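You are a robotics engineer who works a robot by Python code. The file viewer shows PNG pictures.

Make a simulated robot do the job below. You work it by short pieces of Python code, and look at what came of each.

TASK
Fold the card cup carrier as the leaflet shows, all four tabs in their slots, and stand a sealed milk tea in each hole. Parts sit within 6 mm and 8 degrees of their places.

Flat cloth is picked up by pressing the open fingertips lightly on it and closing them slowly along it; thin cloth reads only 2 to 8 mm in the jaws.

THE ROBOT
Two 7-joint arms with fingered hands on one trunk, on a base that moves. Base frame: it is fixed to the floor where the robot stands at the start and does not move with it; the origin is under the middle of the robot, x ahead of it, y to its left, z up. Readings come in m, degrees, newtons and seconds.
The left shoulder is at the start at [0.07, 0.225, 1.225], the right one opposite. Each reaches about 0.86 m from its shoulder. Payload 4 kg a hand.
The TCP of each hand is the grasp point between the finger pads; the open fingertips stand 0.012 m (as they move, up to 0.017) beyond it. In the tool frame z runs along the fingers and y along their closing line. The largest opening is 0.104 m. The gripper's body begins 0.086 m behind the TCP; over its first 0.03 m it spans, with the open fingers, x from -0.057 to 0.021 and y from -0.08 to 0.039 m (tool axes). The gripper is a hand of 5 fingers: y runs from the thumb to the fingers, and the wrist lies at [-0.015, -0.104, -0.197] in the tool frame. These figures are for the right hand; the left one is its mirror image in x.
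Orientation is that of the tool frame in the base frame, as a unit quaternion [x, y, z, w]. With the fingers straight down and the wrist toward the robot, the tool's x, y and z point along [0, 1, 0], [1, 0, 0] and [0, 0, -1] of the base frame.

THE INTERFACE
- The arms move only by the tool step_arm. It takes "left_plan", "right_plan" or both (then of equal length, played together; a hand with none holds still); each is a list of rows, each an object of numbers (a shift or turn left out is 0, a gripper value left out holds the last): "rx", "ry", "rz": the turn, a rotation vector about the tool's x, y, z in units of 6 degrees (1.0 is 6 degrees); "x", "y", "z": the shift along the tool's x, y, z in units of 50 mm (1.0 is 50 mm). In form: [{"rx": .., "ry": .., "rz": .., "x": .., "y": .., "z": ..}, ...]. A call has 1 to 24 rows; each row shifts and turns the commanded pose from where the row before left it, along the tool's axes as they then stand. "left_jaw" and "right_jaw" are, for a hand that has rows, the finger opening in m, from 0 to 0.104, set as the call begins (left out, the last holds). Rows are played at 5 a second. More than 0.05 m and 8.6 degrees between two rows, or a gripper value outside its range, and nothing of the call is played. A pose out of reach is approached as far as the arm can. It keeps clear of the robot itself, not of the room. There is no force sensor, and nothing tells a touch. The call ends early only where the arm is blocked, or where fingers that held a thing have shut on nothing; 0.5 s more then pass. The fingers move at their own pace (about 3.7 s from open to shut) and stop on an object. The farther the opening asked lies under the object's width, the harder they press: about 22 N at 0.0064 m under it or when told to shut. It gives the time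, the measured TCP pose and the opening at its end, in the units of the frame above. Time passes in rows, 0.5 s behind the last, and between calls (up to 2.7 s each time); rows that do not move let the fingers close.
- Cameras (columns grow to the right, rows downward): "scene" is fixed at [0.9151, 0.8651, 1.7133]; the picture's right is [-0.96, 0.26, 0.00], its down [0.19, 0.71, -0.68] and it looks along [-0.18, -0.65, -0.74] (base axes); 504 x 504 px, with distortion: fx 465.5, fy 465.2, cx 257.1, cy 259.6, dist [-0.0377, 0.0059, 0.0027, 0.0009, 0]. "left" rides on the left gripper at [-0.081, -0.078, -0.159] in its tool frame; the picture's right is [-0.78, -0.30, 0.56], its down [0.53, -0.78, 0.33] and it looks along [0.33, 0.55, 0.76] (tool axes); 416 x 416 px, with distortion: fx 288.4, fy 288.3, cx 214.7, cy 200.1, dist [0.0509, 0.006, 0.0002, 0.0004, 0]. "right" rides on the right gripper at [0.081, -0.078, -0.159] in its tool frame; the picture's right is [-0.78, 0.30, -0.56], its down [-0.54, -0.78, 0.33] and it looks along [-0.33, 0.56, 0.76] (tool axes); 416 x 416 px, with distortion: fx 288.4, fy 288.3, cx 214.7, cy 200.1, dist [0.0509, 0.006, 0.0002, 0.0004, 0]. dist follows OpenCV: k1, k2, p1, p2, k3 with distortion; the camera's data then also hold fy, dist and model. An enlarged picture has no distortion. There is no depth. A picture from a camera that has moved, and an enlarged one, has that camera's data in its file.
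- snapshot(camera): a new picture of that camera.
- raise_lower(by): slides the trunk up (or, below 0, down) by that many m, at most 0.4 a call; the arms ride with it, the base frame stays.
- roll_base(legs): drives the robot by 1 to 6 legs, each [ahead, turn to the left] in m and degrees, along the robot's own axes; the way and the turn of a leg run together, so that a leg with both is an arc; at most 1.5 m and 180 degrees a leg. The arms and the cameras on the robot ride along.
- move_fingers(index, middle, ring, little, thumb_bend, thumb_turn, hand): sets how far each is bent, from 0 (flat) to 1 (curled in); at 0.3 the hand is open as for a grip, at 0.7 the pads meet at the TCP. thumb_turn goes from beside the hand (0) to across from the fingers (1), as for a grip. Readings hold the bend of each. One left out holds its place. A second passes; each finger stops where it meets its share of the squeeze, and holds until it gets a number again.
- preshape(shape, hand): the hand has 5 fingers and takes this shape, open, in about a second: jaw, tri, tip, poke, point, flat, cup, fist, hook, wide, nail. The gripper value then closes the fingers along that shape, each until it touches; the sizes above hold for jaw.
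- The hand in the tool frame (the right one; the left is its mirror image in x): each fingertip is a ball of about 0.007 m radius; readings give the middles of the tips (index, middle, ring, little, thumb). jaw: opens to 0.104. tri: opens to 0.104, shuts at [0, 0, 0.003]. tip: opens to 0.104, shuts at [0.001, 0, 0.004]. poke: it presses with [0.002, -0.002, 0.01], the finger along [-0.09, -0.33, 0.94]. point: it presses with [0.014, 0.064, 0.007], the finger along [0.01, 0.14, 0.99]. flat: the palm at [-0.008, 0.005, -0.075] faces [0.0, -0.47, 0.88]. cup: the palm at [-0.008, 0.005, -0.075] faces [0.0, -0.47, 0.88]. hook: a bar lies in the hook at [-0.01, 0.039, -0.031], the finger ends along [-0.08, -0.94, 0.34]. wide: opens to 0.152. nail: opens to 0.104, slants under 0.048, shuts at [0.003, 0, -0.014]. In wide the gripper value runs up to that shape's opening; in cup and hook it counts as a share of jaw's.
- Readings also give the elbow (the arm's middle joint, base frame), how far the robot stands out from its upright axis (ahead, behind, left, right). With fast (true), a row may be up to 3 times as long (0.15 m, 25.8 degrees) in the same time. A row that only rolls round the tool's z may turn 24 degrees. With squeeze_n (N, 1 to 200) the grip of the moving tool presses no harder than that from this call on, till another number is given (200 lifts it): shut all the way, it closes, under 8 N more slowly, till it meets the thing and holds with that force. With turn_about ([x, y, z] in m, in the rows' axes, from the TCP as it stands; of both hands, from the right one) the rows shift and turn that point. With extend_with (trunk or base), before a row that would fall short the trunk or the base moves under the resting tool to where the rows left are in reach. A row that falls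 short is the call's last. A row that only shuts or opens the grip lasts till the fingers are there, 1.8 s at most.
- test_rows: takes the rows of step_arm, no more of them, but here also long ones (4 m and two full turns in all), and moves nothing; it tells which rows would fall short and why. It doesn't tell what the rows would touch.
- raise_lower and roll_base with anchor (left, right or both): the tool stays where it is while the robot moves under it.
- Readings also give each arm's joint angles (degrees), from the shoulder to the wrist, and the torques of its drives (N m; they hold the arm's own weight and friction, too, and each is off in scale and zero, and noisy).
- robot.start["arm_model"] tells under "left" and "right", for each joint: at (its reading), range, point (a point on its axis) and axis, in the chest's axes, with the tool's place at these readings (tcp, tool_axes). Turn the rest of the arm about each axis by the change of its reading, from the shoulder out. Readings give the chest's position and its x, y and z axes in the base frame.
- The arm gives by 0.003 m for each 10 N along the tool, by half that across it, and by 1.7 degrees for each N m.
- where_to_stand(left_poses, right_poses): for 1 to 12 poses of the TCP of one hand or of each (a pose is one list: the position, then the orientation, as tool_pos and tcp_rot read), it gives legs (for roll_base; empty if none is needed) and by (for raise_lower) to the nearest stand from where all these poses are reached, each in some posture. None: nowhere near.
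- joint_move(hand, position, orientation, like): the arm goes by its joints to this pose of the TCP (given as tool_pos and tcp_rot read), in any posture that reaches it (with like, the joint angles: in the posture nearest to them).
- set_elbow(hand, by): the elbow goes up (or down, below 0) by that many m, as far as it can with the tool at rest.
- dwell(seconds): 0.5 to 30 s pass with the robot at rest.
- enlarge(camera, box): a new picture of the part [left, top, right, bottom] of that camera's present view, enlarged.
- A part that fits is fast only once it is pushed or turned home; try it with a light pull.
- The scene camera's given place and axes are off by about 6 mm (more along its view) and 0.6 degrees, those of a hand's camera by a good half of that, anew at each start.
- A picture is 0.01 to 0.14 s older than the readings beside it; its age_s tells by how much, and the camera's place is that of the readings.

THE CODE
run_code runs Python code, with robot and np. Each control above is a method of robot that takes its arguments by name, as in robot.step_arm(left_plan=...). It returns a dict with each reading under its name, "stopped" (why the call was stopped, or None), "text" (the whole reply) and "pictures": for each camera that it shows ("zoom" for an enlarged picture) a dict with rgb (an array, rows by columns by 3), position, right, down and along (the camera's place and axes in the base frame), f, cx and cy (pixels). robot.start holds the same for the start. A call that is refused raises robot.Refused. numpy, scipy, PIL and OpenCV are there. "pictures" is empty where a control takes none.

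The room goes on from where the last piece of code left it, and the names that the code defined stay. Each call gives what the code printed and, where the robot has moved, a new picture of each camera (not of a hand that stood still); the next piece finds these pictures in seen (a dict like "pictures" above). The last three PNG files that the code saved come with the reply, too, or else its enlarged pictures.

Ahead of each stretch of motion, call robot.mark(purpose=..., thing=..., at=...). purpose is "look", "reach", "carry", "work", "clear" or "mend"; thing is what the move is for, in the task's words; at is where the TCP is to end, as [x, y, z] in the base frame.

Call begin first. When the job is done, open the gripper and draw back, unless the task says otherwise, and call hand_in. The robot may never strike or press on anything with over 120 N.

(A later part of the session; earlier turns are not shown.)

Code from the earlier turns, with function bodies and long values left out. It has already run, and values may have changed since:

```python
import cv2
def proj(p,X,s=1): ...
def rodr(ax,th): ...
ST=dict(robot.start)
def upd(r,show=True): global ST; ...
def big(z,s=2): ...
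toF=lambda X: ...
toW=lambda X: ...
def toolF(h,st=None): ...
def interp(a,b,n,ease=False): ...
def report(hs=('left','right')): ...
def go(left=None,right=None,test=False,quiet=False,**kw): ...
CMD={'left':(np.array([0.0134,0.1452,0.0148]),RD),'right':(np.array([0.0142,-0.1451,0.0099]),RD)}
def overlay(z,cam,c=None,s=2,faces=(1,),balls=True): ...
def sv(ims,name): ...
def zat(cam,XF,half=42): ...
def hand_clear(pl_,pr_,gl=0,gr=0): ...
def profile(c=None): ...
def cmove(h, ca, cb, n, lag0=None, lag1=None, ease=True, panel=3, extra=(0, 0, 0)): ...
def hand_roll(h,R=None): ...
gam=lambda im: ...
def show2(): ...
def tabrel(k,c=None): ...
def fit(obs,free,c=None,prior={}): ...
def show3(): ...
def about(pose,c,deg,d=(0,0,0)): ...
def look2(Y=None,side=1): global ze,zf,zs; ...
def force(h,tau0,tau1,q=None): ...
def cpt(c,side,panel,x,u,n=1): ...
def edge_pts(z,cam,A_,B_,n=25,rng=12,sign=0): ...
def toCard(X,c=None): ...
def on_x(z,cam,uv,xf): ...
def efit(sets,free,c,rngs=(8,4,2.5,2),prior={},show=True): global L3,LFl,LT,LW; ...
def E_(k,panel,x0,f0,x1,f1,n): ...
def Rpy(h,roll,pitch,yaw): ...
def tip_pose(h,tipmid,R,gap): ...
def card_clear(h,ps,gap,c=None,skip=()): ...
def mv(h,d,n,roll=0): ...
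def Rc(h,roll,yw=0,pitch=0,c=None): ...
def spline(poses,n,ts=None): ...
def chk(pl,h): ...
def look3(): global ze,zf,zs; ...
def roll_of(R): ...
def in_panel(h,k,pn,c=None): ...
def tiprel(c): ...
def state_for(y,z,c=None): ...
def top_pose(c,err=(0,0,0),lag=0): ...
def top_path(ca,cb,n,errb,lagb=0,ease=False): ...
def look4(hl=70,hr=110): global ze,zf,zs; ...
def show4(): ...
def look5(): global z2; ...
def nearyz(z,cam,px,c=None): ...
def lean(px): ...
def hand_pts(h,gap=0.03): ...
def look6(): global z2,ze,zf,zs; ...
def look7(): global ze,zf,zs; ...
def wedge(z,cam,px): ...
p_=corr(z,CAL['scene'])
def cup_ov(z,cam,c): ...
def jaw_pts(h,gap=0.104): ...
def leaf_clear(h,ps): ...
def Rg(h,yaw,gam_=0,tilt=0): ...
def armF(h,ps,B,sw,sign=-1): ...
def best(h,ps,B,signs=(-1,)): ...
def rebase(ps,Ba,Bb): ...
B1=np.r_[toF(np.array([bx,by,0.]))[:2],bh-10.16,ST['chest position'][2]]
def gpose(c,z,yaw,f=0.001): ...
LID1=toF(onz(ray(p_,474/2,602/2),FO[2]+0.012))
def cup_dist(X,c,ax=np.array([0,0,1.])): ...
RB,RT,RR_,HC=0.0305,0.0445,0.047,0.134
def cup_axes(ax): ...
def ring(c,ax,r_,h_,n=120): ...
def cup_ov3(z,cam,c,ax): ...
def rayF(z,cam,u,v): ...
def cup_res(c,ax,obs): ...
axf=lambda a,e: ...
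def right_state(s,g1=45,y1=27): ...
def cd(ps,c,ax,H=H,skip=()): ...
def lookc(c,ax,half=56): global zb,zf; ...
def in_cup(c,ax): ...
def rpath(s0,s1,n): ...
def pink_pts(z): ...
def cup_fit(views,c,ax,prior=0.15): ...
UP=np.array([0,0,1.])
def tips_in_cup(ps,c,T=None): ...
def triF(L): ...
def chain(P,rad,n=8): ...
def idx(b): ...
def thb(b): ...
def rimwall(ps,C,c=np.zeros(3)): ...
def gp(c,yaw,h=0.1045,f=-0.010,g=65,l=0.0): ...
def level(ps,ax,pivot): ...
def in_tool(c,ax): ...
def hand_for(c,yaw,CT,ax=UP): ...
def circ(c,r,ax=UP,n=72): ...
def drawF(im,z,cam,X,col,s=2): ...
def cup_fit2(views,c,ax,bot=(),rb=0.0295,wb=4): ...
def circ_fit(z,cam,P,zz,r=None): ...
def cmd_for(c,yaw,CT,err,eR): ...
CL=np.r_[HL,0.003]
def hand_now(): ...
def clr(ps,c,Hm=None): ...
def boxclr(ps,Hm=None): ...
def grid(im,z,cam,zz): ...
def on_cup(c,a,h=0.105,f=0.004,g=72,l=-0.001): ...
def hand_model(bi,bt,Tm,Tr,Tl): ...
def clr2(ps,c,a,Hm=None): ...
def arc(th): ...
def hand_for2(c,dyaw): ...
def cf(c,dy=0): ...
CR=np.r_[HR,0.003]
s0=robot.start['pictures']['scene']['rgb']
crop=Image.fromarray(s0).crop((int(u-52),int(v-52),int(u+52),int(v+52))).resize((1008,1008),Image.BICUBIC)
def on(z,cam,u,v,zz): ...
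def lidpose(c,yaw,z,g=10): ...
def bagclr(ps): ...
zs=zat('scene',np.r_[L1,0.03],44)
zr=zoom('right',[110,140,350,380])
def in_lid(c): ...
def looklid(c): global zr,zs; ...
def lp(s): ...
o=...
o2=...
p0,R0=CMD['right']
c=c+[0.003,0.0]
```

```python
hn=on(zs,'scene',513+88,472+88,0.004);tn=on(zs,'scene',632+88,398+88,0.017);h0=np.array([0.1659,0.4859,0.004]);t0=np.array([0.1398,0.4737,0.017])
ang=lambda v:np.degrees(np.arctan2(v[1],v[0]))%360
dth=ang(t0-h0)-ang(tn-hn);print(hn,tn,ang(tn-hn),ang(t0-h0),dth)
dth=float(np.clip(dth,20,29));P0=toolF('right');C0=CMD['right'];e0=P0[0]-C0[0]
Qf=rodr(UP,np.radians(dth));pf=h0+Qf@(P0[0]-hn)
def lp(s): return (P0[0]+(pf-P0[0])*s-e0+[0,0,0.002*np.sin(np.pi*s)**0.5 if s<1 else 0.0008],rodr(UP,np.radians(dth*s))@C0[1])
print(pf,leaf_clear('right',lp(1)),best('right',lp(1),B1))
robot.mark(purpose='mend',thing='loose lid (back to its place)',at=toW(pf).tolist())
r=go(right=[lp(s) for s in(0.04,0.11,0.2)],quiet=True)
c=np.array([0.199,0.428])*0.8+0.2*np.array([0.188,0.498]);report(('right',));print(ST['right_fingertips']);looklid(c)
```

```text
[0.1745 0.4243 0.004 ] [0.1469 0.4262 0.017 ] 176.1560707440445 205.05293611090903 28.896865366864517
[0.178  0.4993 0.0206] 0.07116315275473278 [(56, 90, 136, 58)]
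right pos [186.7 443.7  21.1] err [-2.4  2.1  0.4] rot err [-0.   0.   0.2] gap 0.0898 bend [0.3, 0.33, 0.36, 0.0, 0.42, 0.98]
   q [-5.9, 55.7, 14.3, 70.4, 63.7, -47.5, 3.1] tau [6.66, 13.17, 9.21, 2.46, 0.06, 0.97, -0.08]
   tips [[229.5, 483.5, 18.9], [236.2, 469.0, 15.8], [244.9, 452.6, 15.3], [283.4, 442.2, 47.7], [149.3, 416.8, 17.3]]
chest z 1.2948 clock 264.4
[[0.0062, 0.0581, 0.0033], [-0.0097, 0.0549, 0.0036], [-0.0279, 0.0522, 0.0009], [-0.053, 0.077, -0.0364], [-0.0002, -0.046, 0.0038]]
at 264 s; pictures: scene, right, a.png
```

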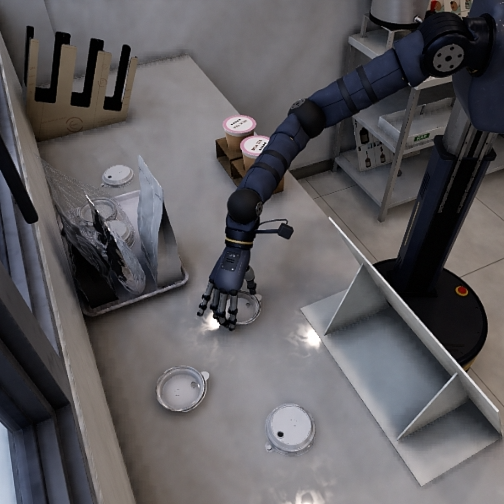

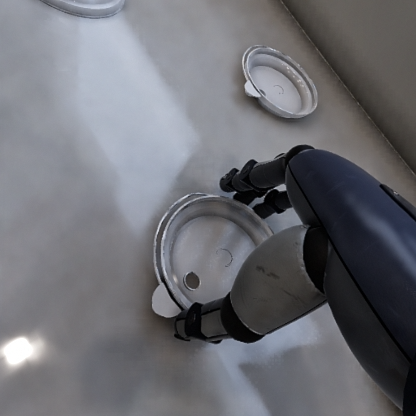

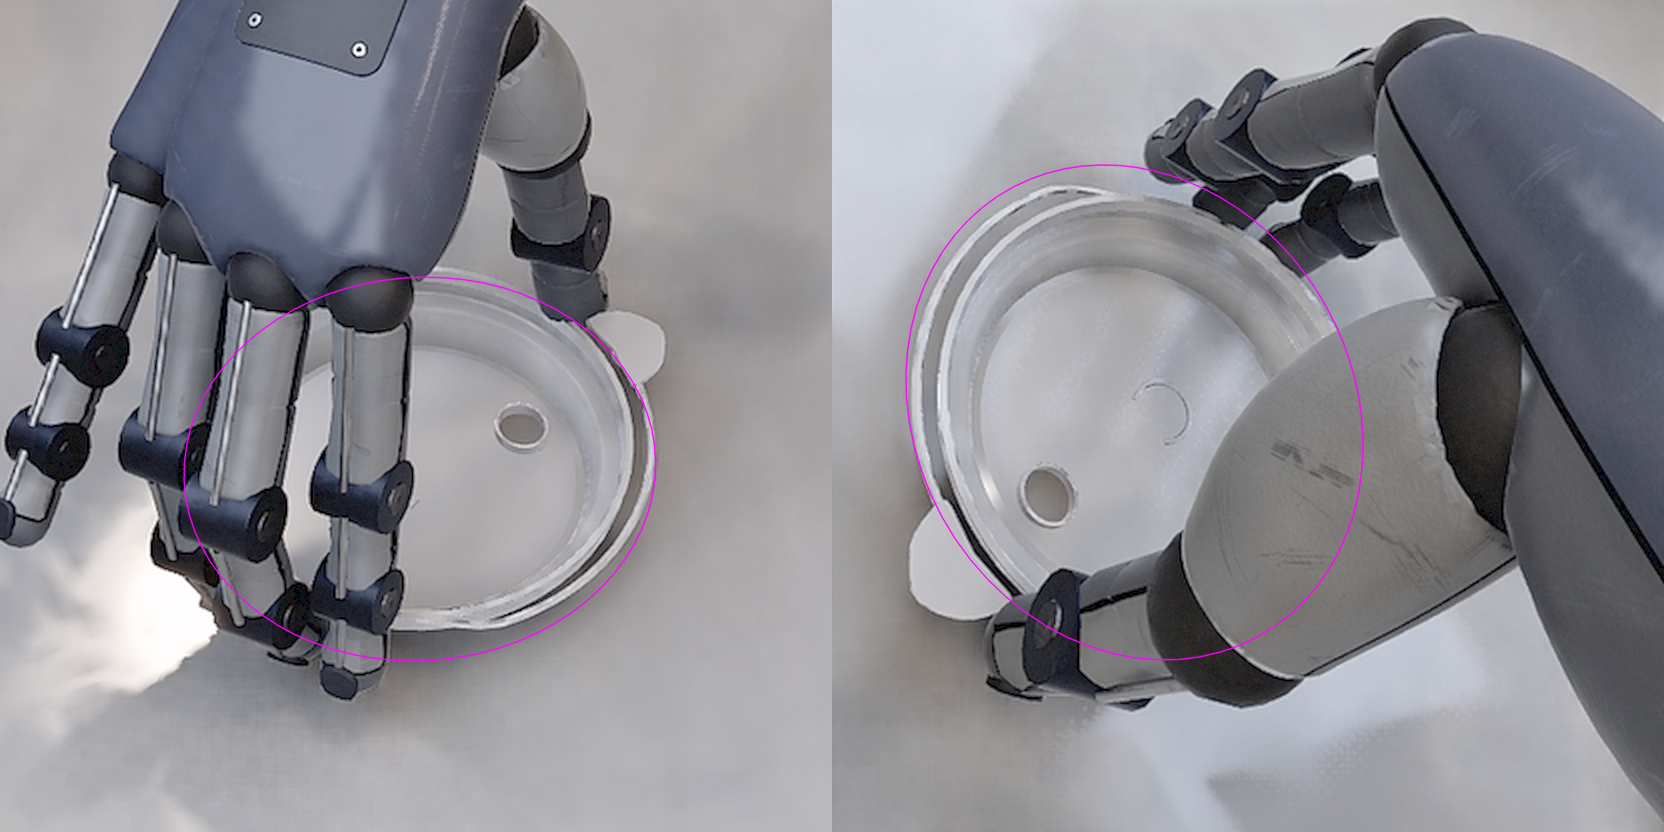

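```python
r=go(right=[lp(s) for s in(0.27,0.38,0.52,0.66,0.79,0.9,0.97,1.0)],quiet=True)
c=np.array([0.188,0.498]);report(('right',));print(ST['right_fingertips']);looklid(c)
```

```text
right pos [178.4 499.2  20.7] err [0.2 2.4 0.7] rot err [-0.   0.   0.5] gap 0.0898 bend [0.3, 0.33, 0.36, 0.0, 0.42, 0.98]
   q [13.5, 53.5, 4.1, 56.3, 76.9, -56.6, -30.7] tau [10.26, 12.73, 7.38, 3.16, 0.51, 0.62, -0.09]
   tips [[202.0, 552.7, 18.5], [213.8, 542.1, 15.4], [228.3, 530.5, 14.9], [267.8, 536.2, 47.3], [154.8, 459.7, 16.9]]
chest z 1.2948 clock 266.5
[[0.0062, 0.0581, 0.0033], [-0.0097, 0.0549, 0.0036], [-0.0279, 0.0522, 0.0009], [-0.053, 0.077, -0.0364], [-0.0002, -0.046, 0.0038]]
at 266 s; pictures: scene, right, a.png
```

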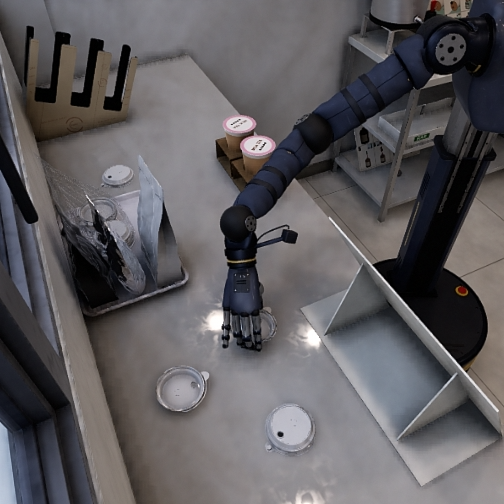

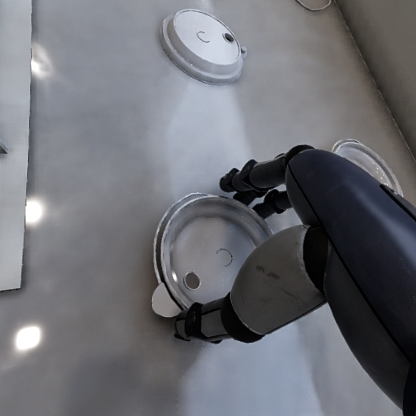

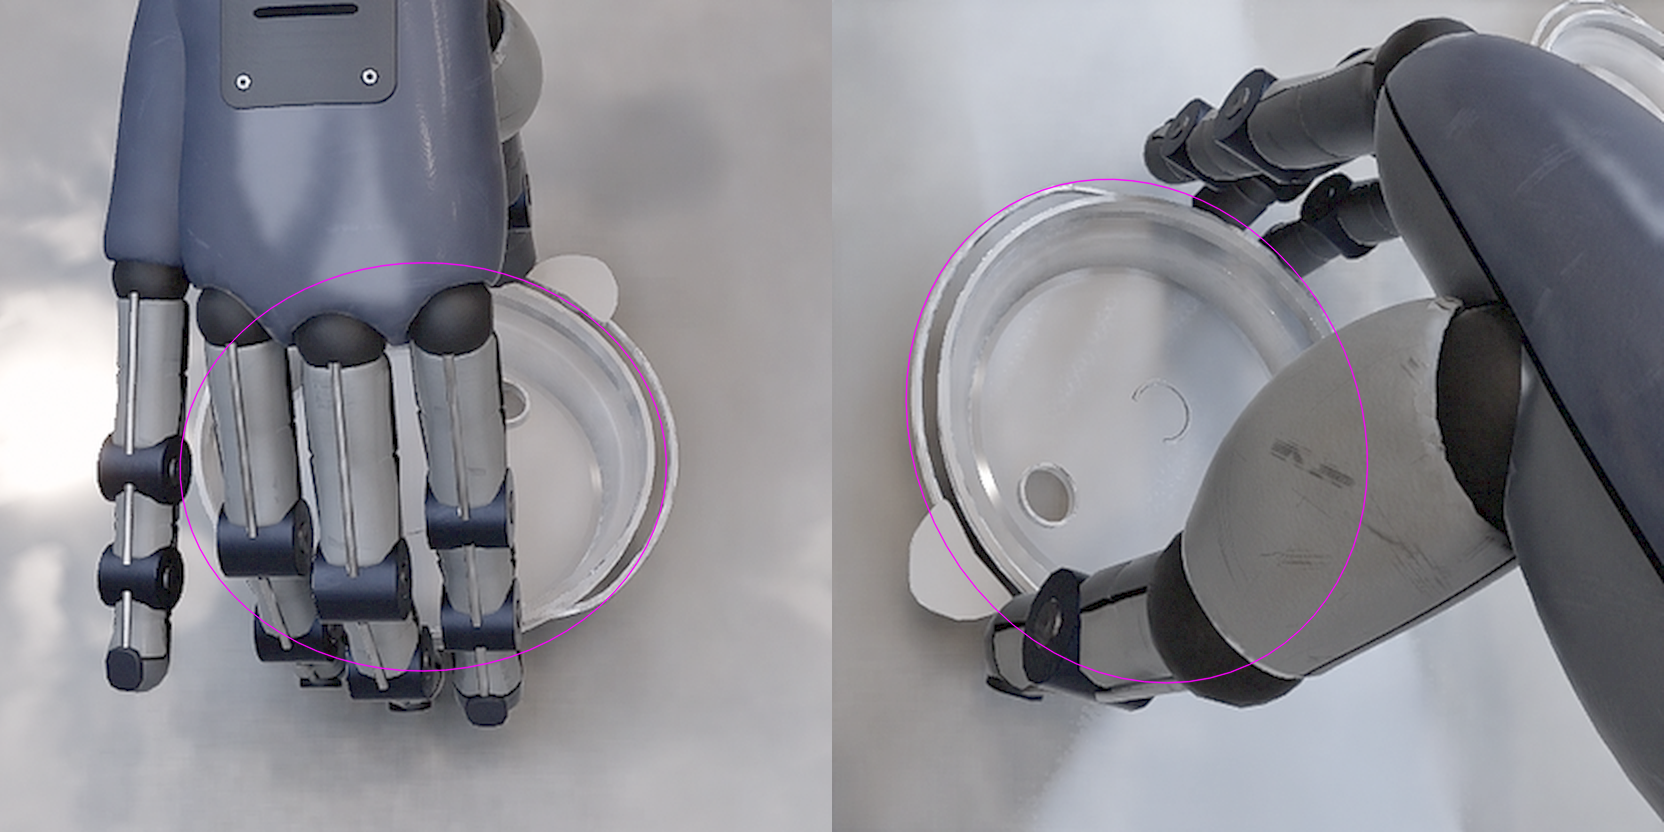

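```python
p0,R0=CMD['right'];END=(np.array([0.150,0.425,0.17]),Rg('right',52,22))
pl=spline([(p0,R0),(p0+[0,0,0.035],R0),END],10,[0,3.5,10]);chk(pl,'right');HN=hand_now()
print([(round(leaf_clear('right',ps)*1000),bagclr(ps),best('right',ps,B1)) for ps in pl[1::2]])
robot.mark(purpose='clear',thing='loose lid',at=toW(END[0]).tolist())
r=upd(robot.move_fingers(index=.25,middle=.26,ring=.26,thumb_bend=.26,thumb_turn=1,hand='right'),False)
print(ST['right_bend'],ST['right_fingertips']);in_lid(np.array([0.187,0.497]));looklid(c)
```

```text
right max step mm 0.029 deg 3.4
[(63, 66, [(58, 90, 134, 60)]), (54, 69, [(61, 75, 133, 63)]), (56, 74, [(62, 75, 145, 68)]), (84, 76, [(53, 75, 171, 73)]), (134, 71, [(45, 60, 212, 78)])]
[0.26, 0.26, 0.26, 0.0, 0.17, 0.97] [[0.0073, 0.0644, -0.0002], [-0.0101, 0.0653, 0.0034], [-0.028, 0.0645, -0.0016], [-0.053, 0.077, -0.0364], [0.0009, -0.0604, 0.0009]]
gap,az,z [[7.3, 74.2, 22.1], [6.1, 59.3, 15.6], [8.1, 42.7, 17.4], [32.7, 26.0, 47.3], [6.8, -129.5, 19.8]]
at 268 s; pictures: scene, right, a.png
```

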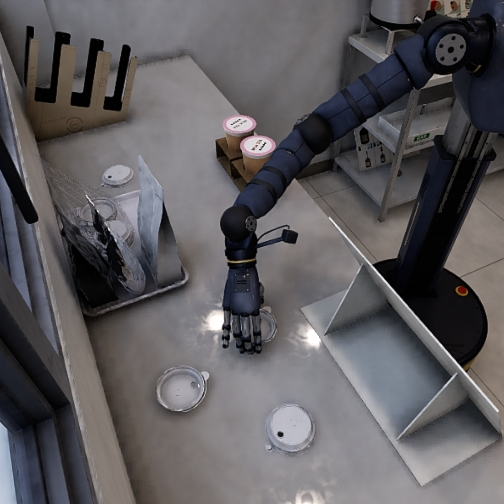

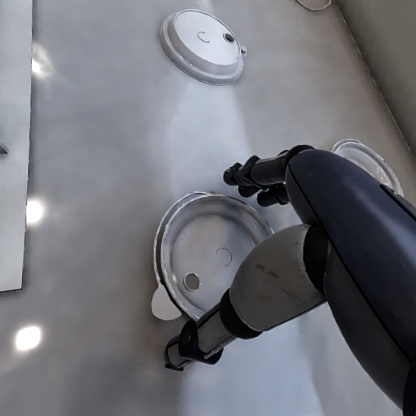

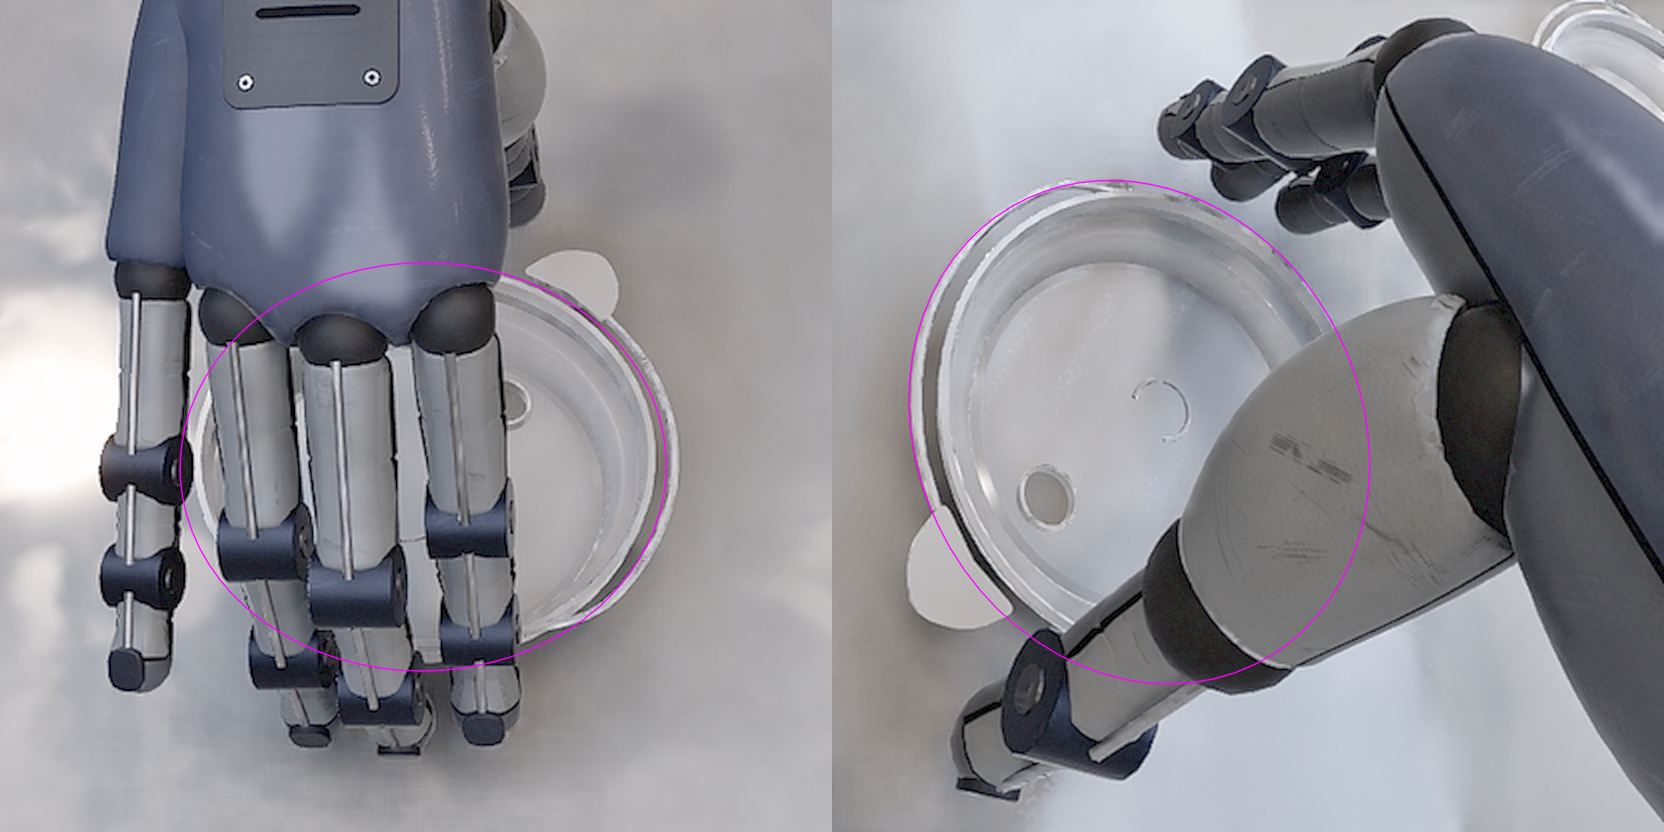

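```python
HN=hand_now()
box=np.array([[x,y,z] for x in(-0.09,0.022) for y in(-0.12,0.11) for z in(0,0.137)]);uv=proj(p_,toW(box),1);print(uv.min(0),uv.max(0))
for E_ in[(np.array([0.0,0.37,0.20]),Rg('right',35,25)),(np.array([-0.03,0.35,0.22]),Rg('right',30,25)),(np.array([0.02,0.36,0.30]),Rg('right',35,40))]:
    b=best('right',E_,B1);print(E_[0],b,round(leaf_clear('right',E_)*1000),clr(E_,CL))
    if b:
        P=armF('right',E_,B1,b[0][1])[3];print(proj(p_,toW(np.vstack([P[[0,3,5]],E_[0]])),1).round().tolist(),P[3].round(2))
```

```text
[213.7643 109.5778] [285.6757 202.0612]
[0.   0.37 0.2 ] [(21, 45, 247, 123)] 84 211
[[475.0, 47.0], [330.0, 106.0], [292.0, 93.0], [306.0, 201.0]] [-0.24  0.07  0.21]
[-0.03  0.35  0.22] [(12, 60, 280, 132)] 97 213
[[475.0, 47.0], [331.0, 73.0], [307.0, 77.0], [315.0, 184.0]] [-0.27  0.01  0.27]
[0.02 0.36 0.3 ] [(28, 45, 311, 113)] 96 258
[[475.0, 47.0], [315.0, 90.0], [265.0, 56.0], [299.0, 162.0]] [-0.2   0.05  0.26]
at 268 s; pictures: none, as the robot has not moved
```

```python
p0,R0=CMD['right'];END=(np.array([-0.012,0.372,0.21]),Rg('right',38,25));m=interp((p0,R0),END,10)
pl=spline([(p0,R0),(p0+[0,-0.003,0.035],R0),(np.array([0.135,0.425,0.125]),Rg('right',52,20)),END],16,[0,3.2,8,16]);chk(pl,'right')
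cs_=[(round(leaf_clear('right',ps)*1000),bagclr(ps),clr(ps,CL)) for ps in pl];print(cs_)
t=go(right=pl,test=True)
if np.min(cs_)>40 and 'every row is in reach' in t['text']:
    robot.mark(purpose='clear',thing='loose lid and cup carrier',at=toW(END[0]).tolist())
    r=go(right=pl,quiet=True);report(('right',));print(toF(np.array(ST['right_elbow'])))
zc=zat('scene',np.array([-0.034,-0.005,0.065]),52)
o=np.ascontiguousarray(gam(overlay(zc,'scene',faces=(-1,),balls=False)))
for c_ in(CL,CR):
    cup_fit2([(zc,'scene')],c_,UP);drawF(o,zc,'scene',circ(c_+[0,0,HC+0.0005],0.047),(255,0,255))
zl=zat('scene',np.r_[np.array(LID1)[:2]+[0,0.03],0.005],52)
sv([o],'a.png');sv([cv2.resize(gam(big(zl)),(800,800),interpolation=cv2.INTER_AREA),cv2.resize(gam(np.array(crop)),(800,800),interpolation=cv2.INTER_AREA)],'b.png')
s=robot.snapshot(camera='scene')['pictures']['scene']['rgb']
sv([cv2.resize(s,(900,900),interpolation=cv2.INTER_CUBIC),cv2.resize(s0,(900,900),interpolation=cv2.INTER_CUBIC)],'c.png')
```

```text
right max step mm 0.0265 deg 3.4
[(67, 65, 293), (63, 65, 295), (58, 66, 297), (56, 67, 296), (61, 68, 285), (74, 74, 269), (91, 76, 254), (104, 82, 242), (113, 89, 235), (124, 99, 228), (121, 107, 222), (110, 116, 218), (99, 128, 215), (89, 143, 215), (79, 161, 217), (73, 182, 219)]
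every row is in reach
right fingertips at the last pose, as now bent (base frame): [[0.637, 0.212, 1.072], [0.649, 0.204, 1.062], [0.661, 0.191, 1.058], [0.698, 0.175, 1.08], [0.557, 0.115, 1.069]]
right pos [-10.3 374.1 211.1] err [1.7 2.1 1.1] rot err [0.1 0.3 0.2] gap 0.1124 bend [0.26, 0.26, 0.26, 0.0, 0.21, 0.97]
   q [-40.9, 38.4, 67.3, 123.9, 78.1, -77.5, 19.4] tau [-0.36, 8.33, 7.69, 1.26, 0.36, 0.79, -0.15]
   tips [[36.3, 419.1, 214.1], [45.7, 408.5, 203.5], [56.4, 393.6, 200.3], [89.5, 371.9, 221.1], [-59.7, 336.2, 211.3]]
chest z 1.2942 clock 271.6
[-0.2358  0.043   0.2416]
top [-33.2  58.  139.4] bottom [-33.3  57.7   5.4] elev 89.9 az 62.4 med 0.21
top [-30.6 -57.6 140.4] bottom [-30.7 -57.8   6.4] elev 89.9 az 71.9 med 0.2
at 272 s; pictures: scene, right, a.png, b.png, c.png
```

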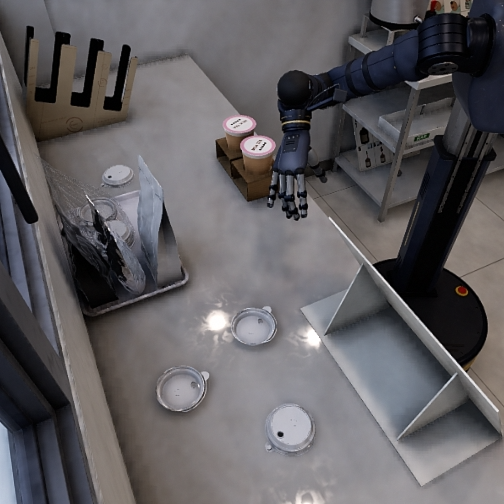

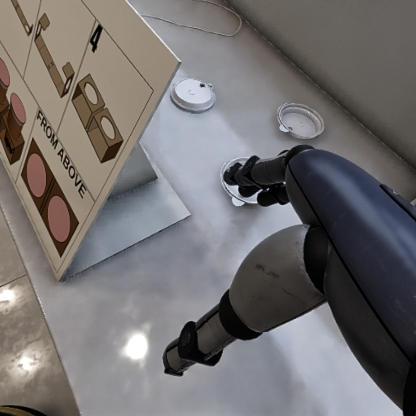

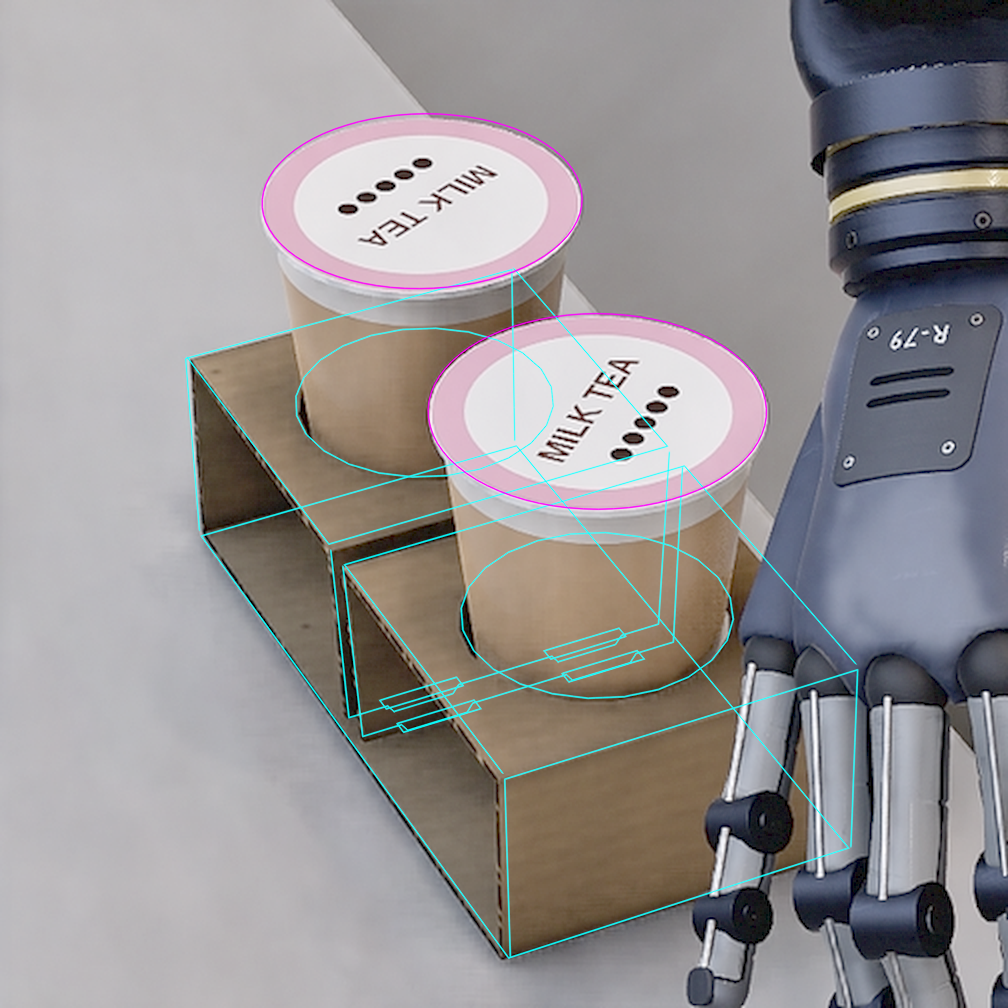

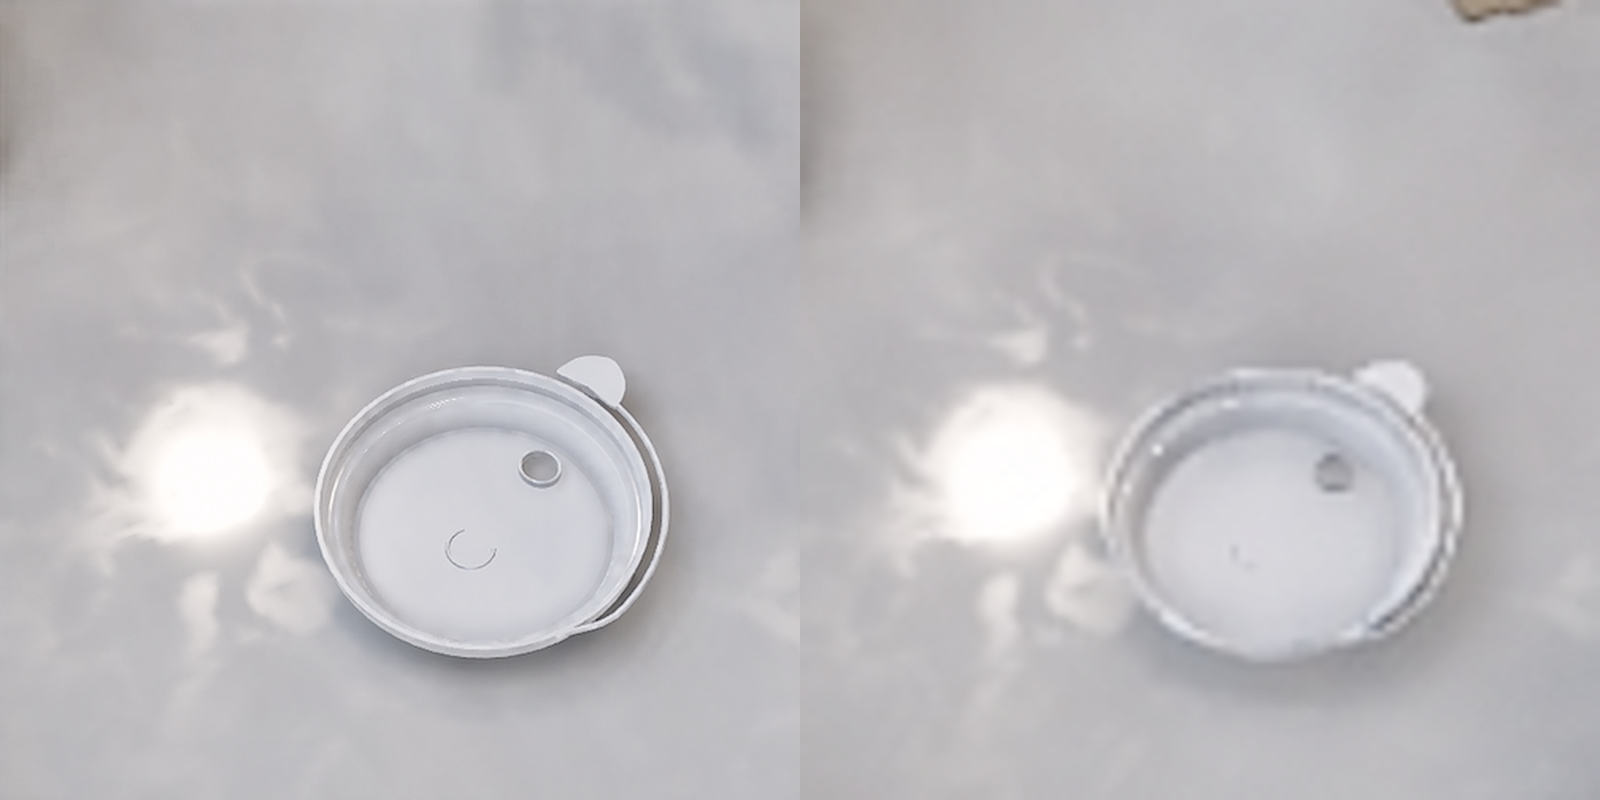

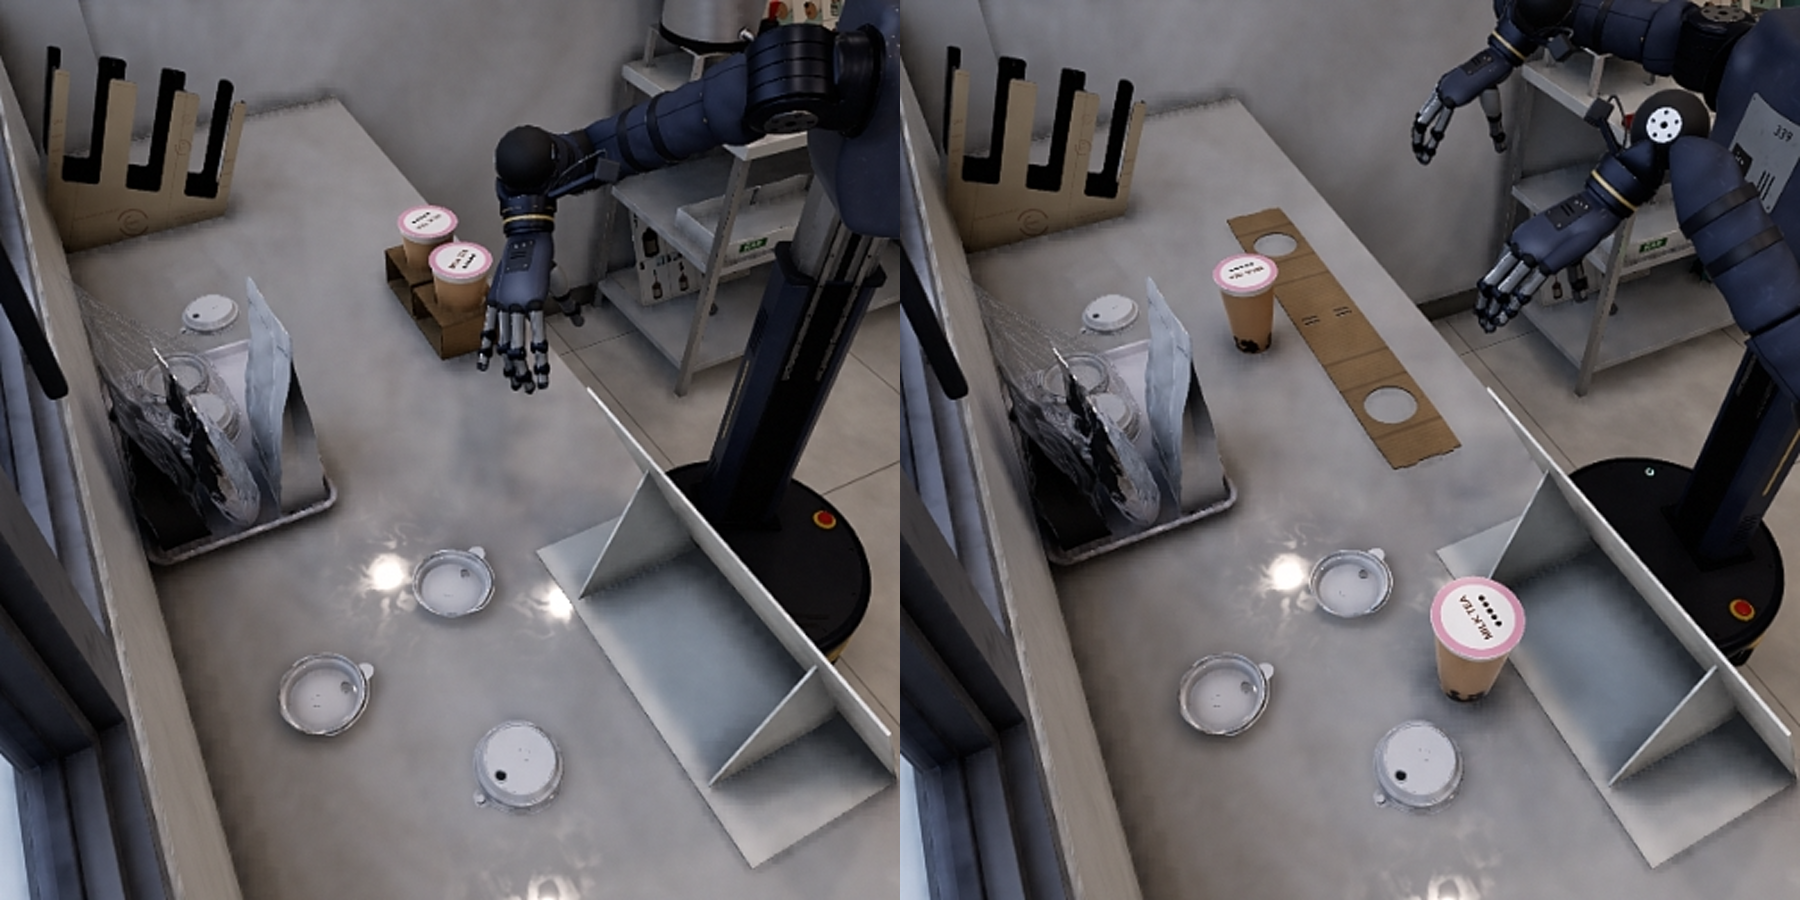

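Request:
hand_in()

```text
Handed in.
```

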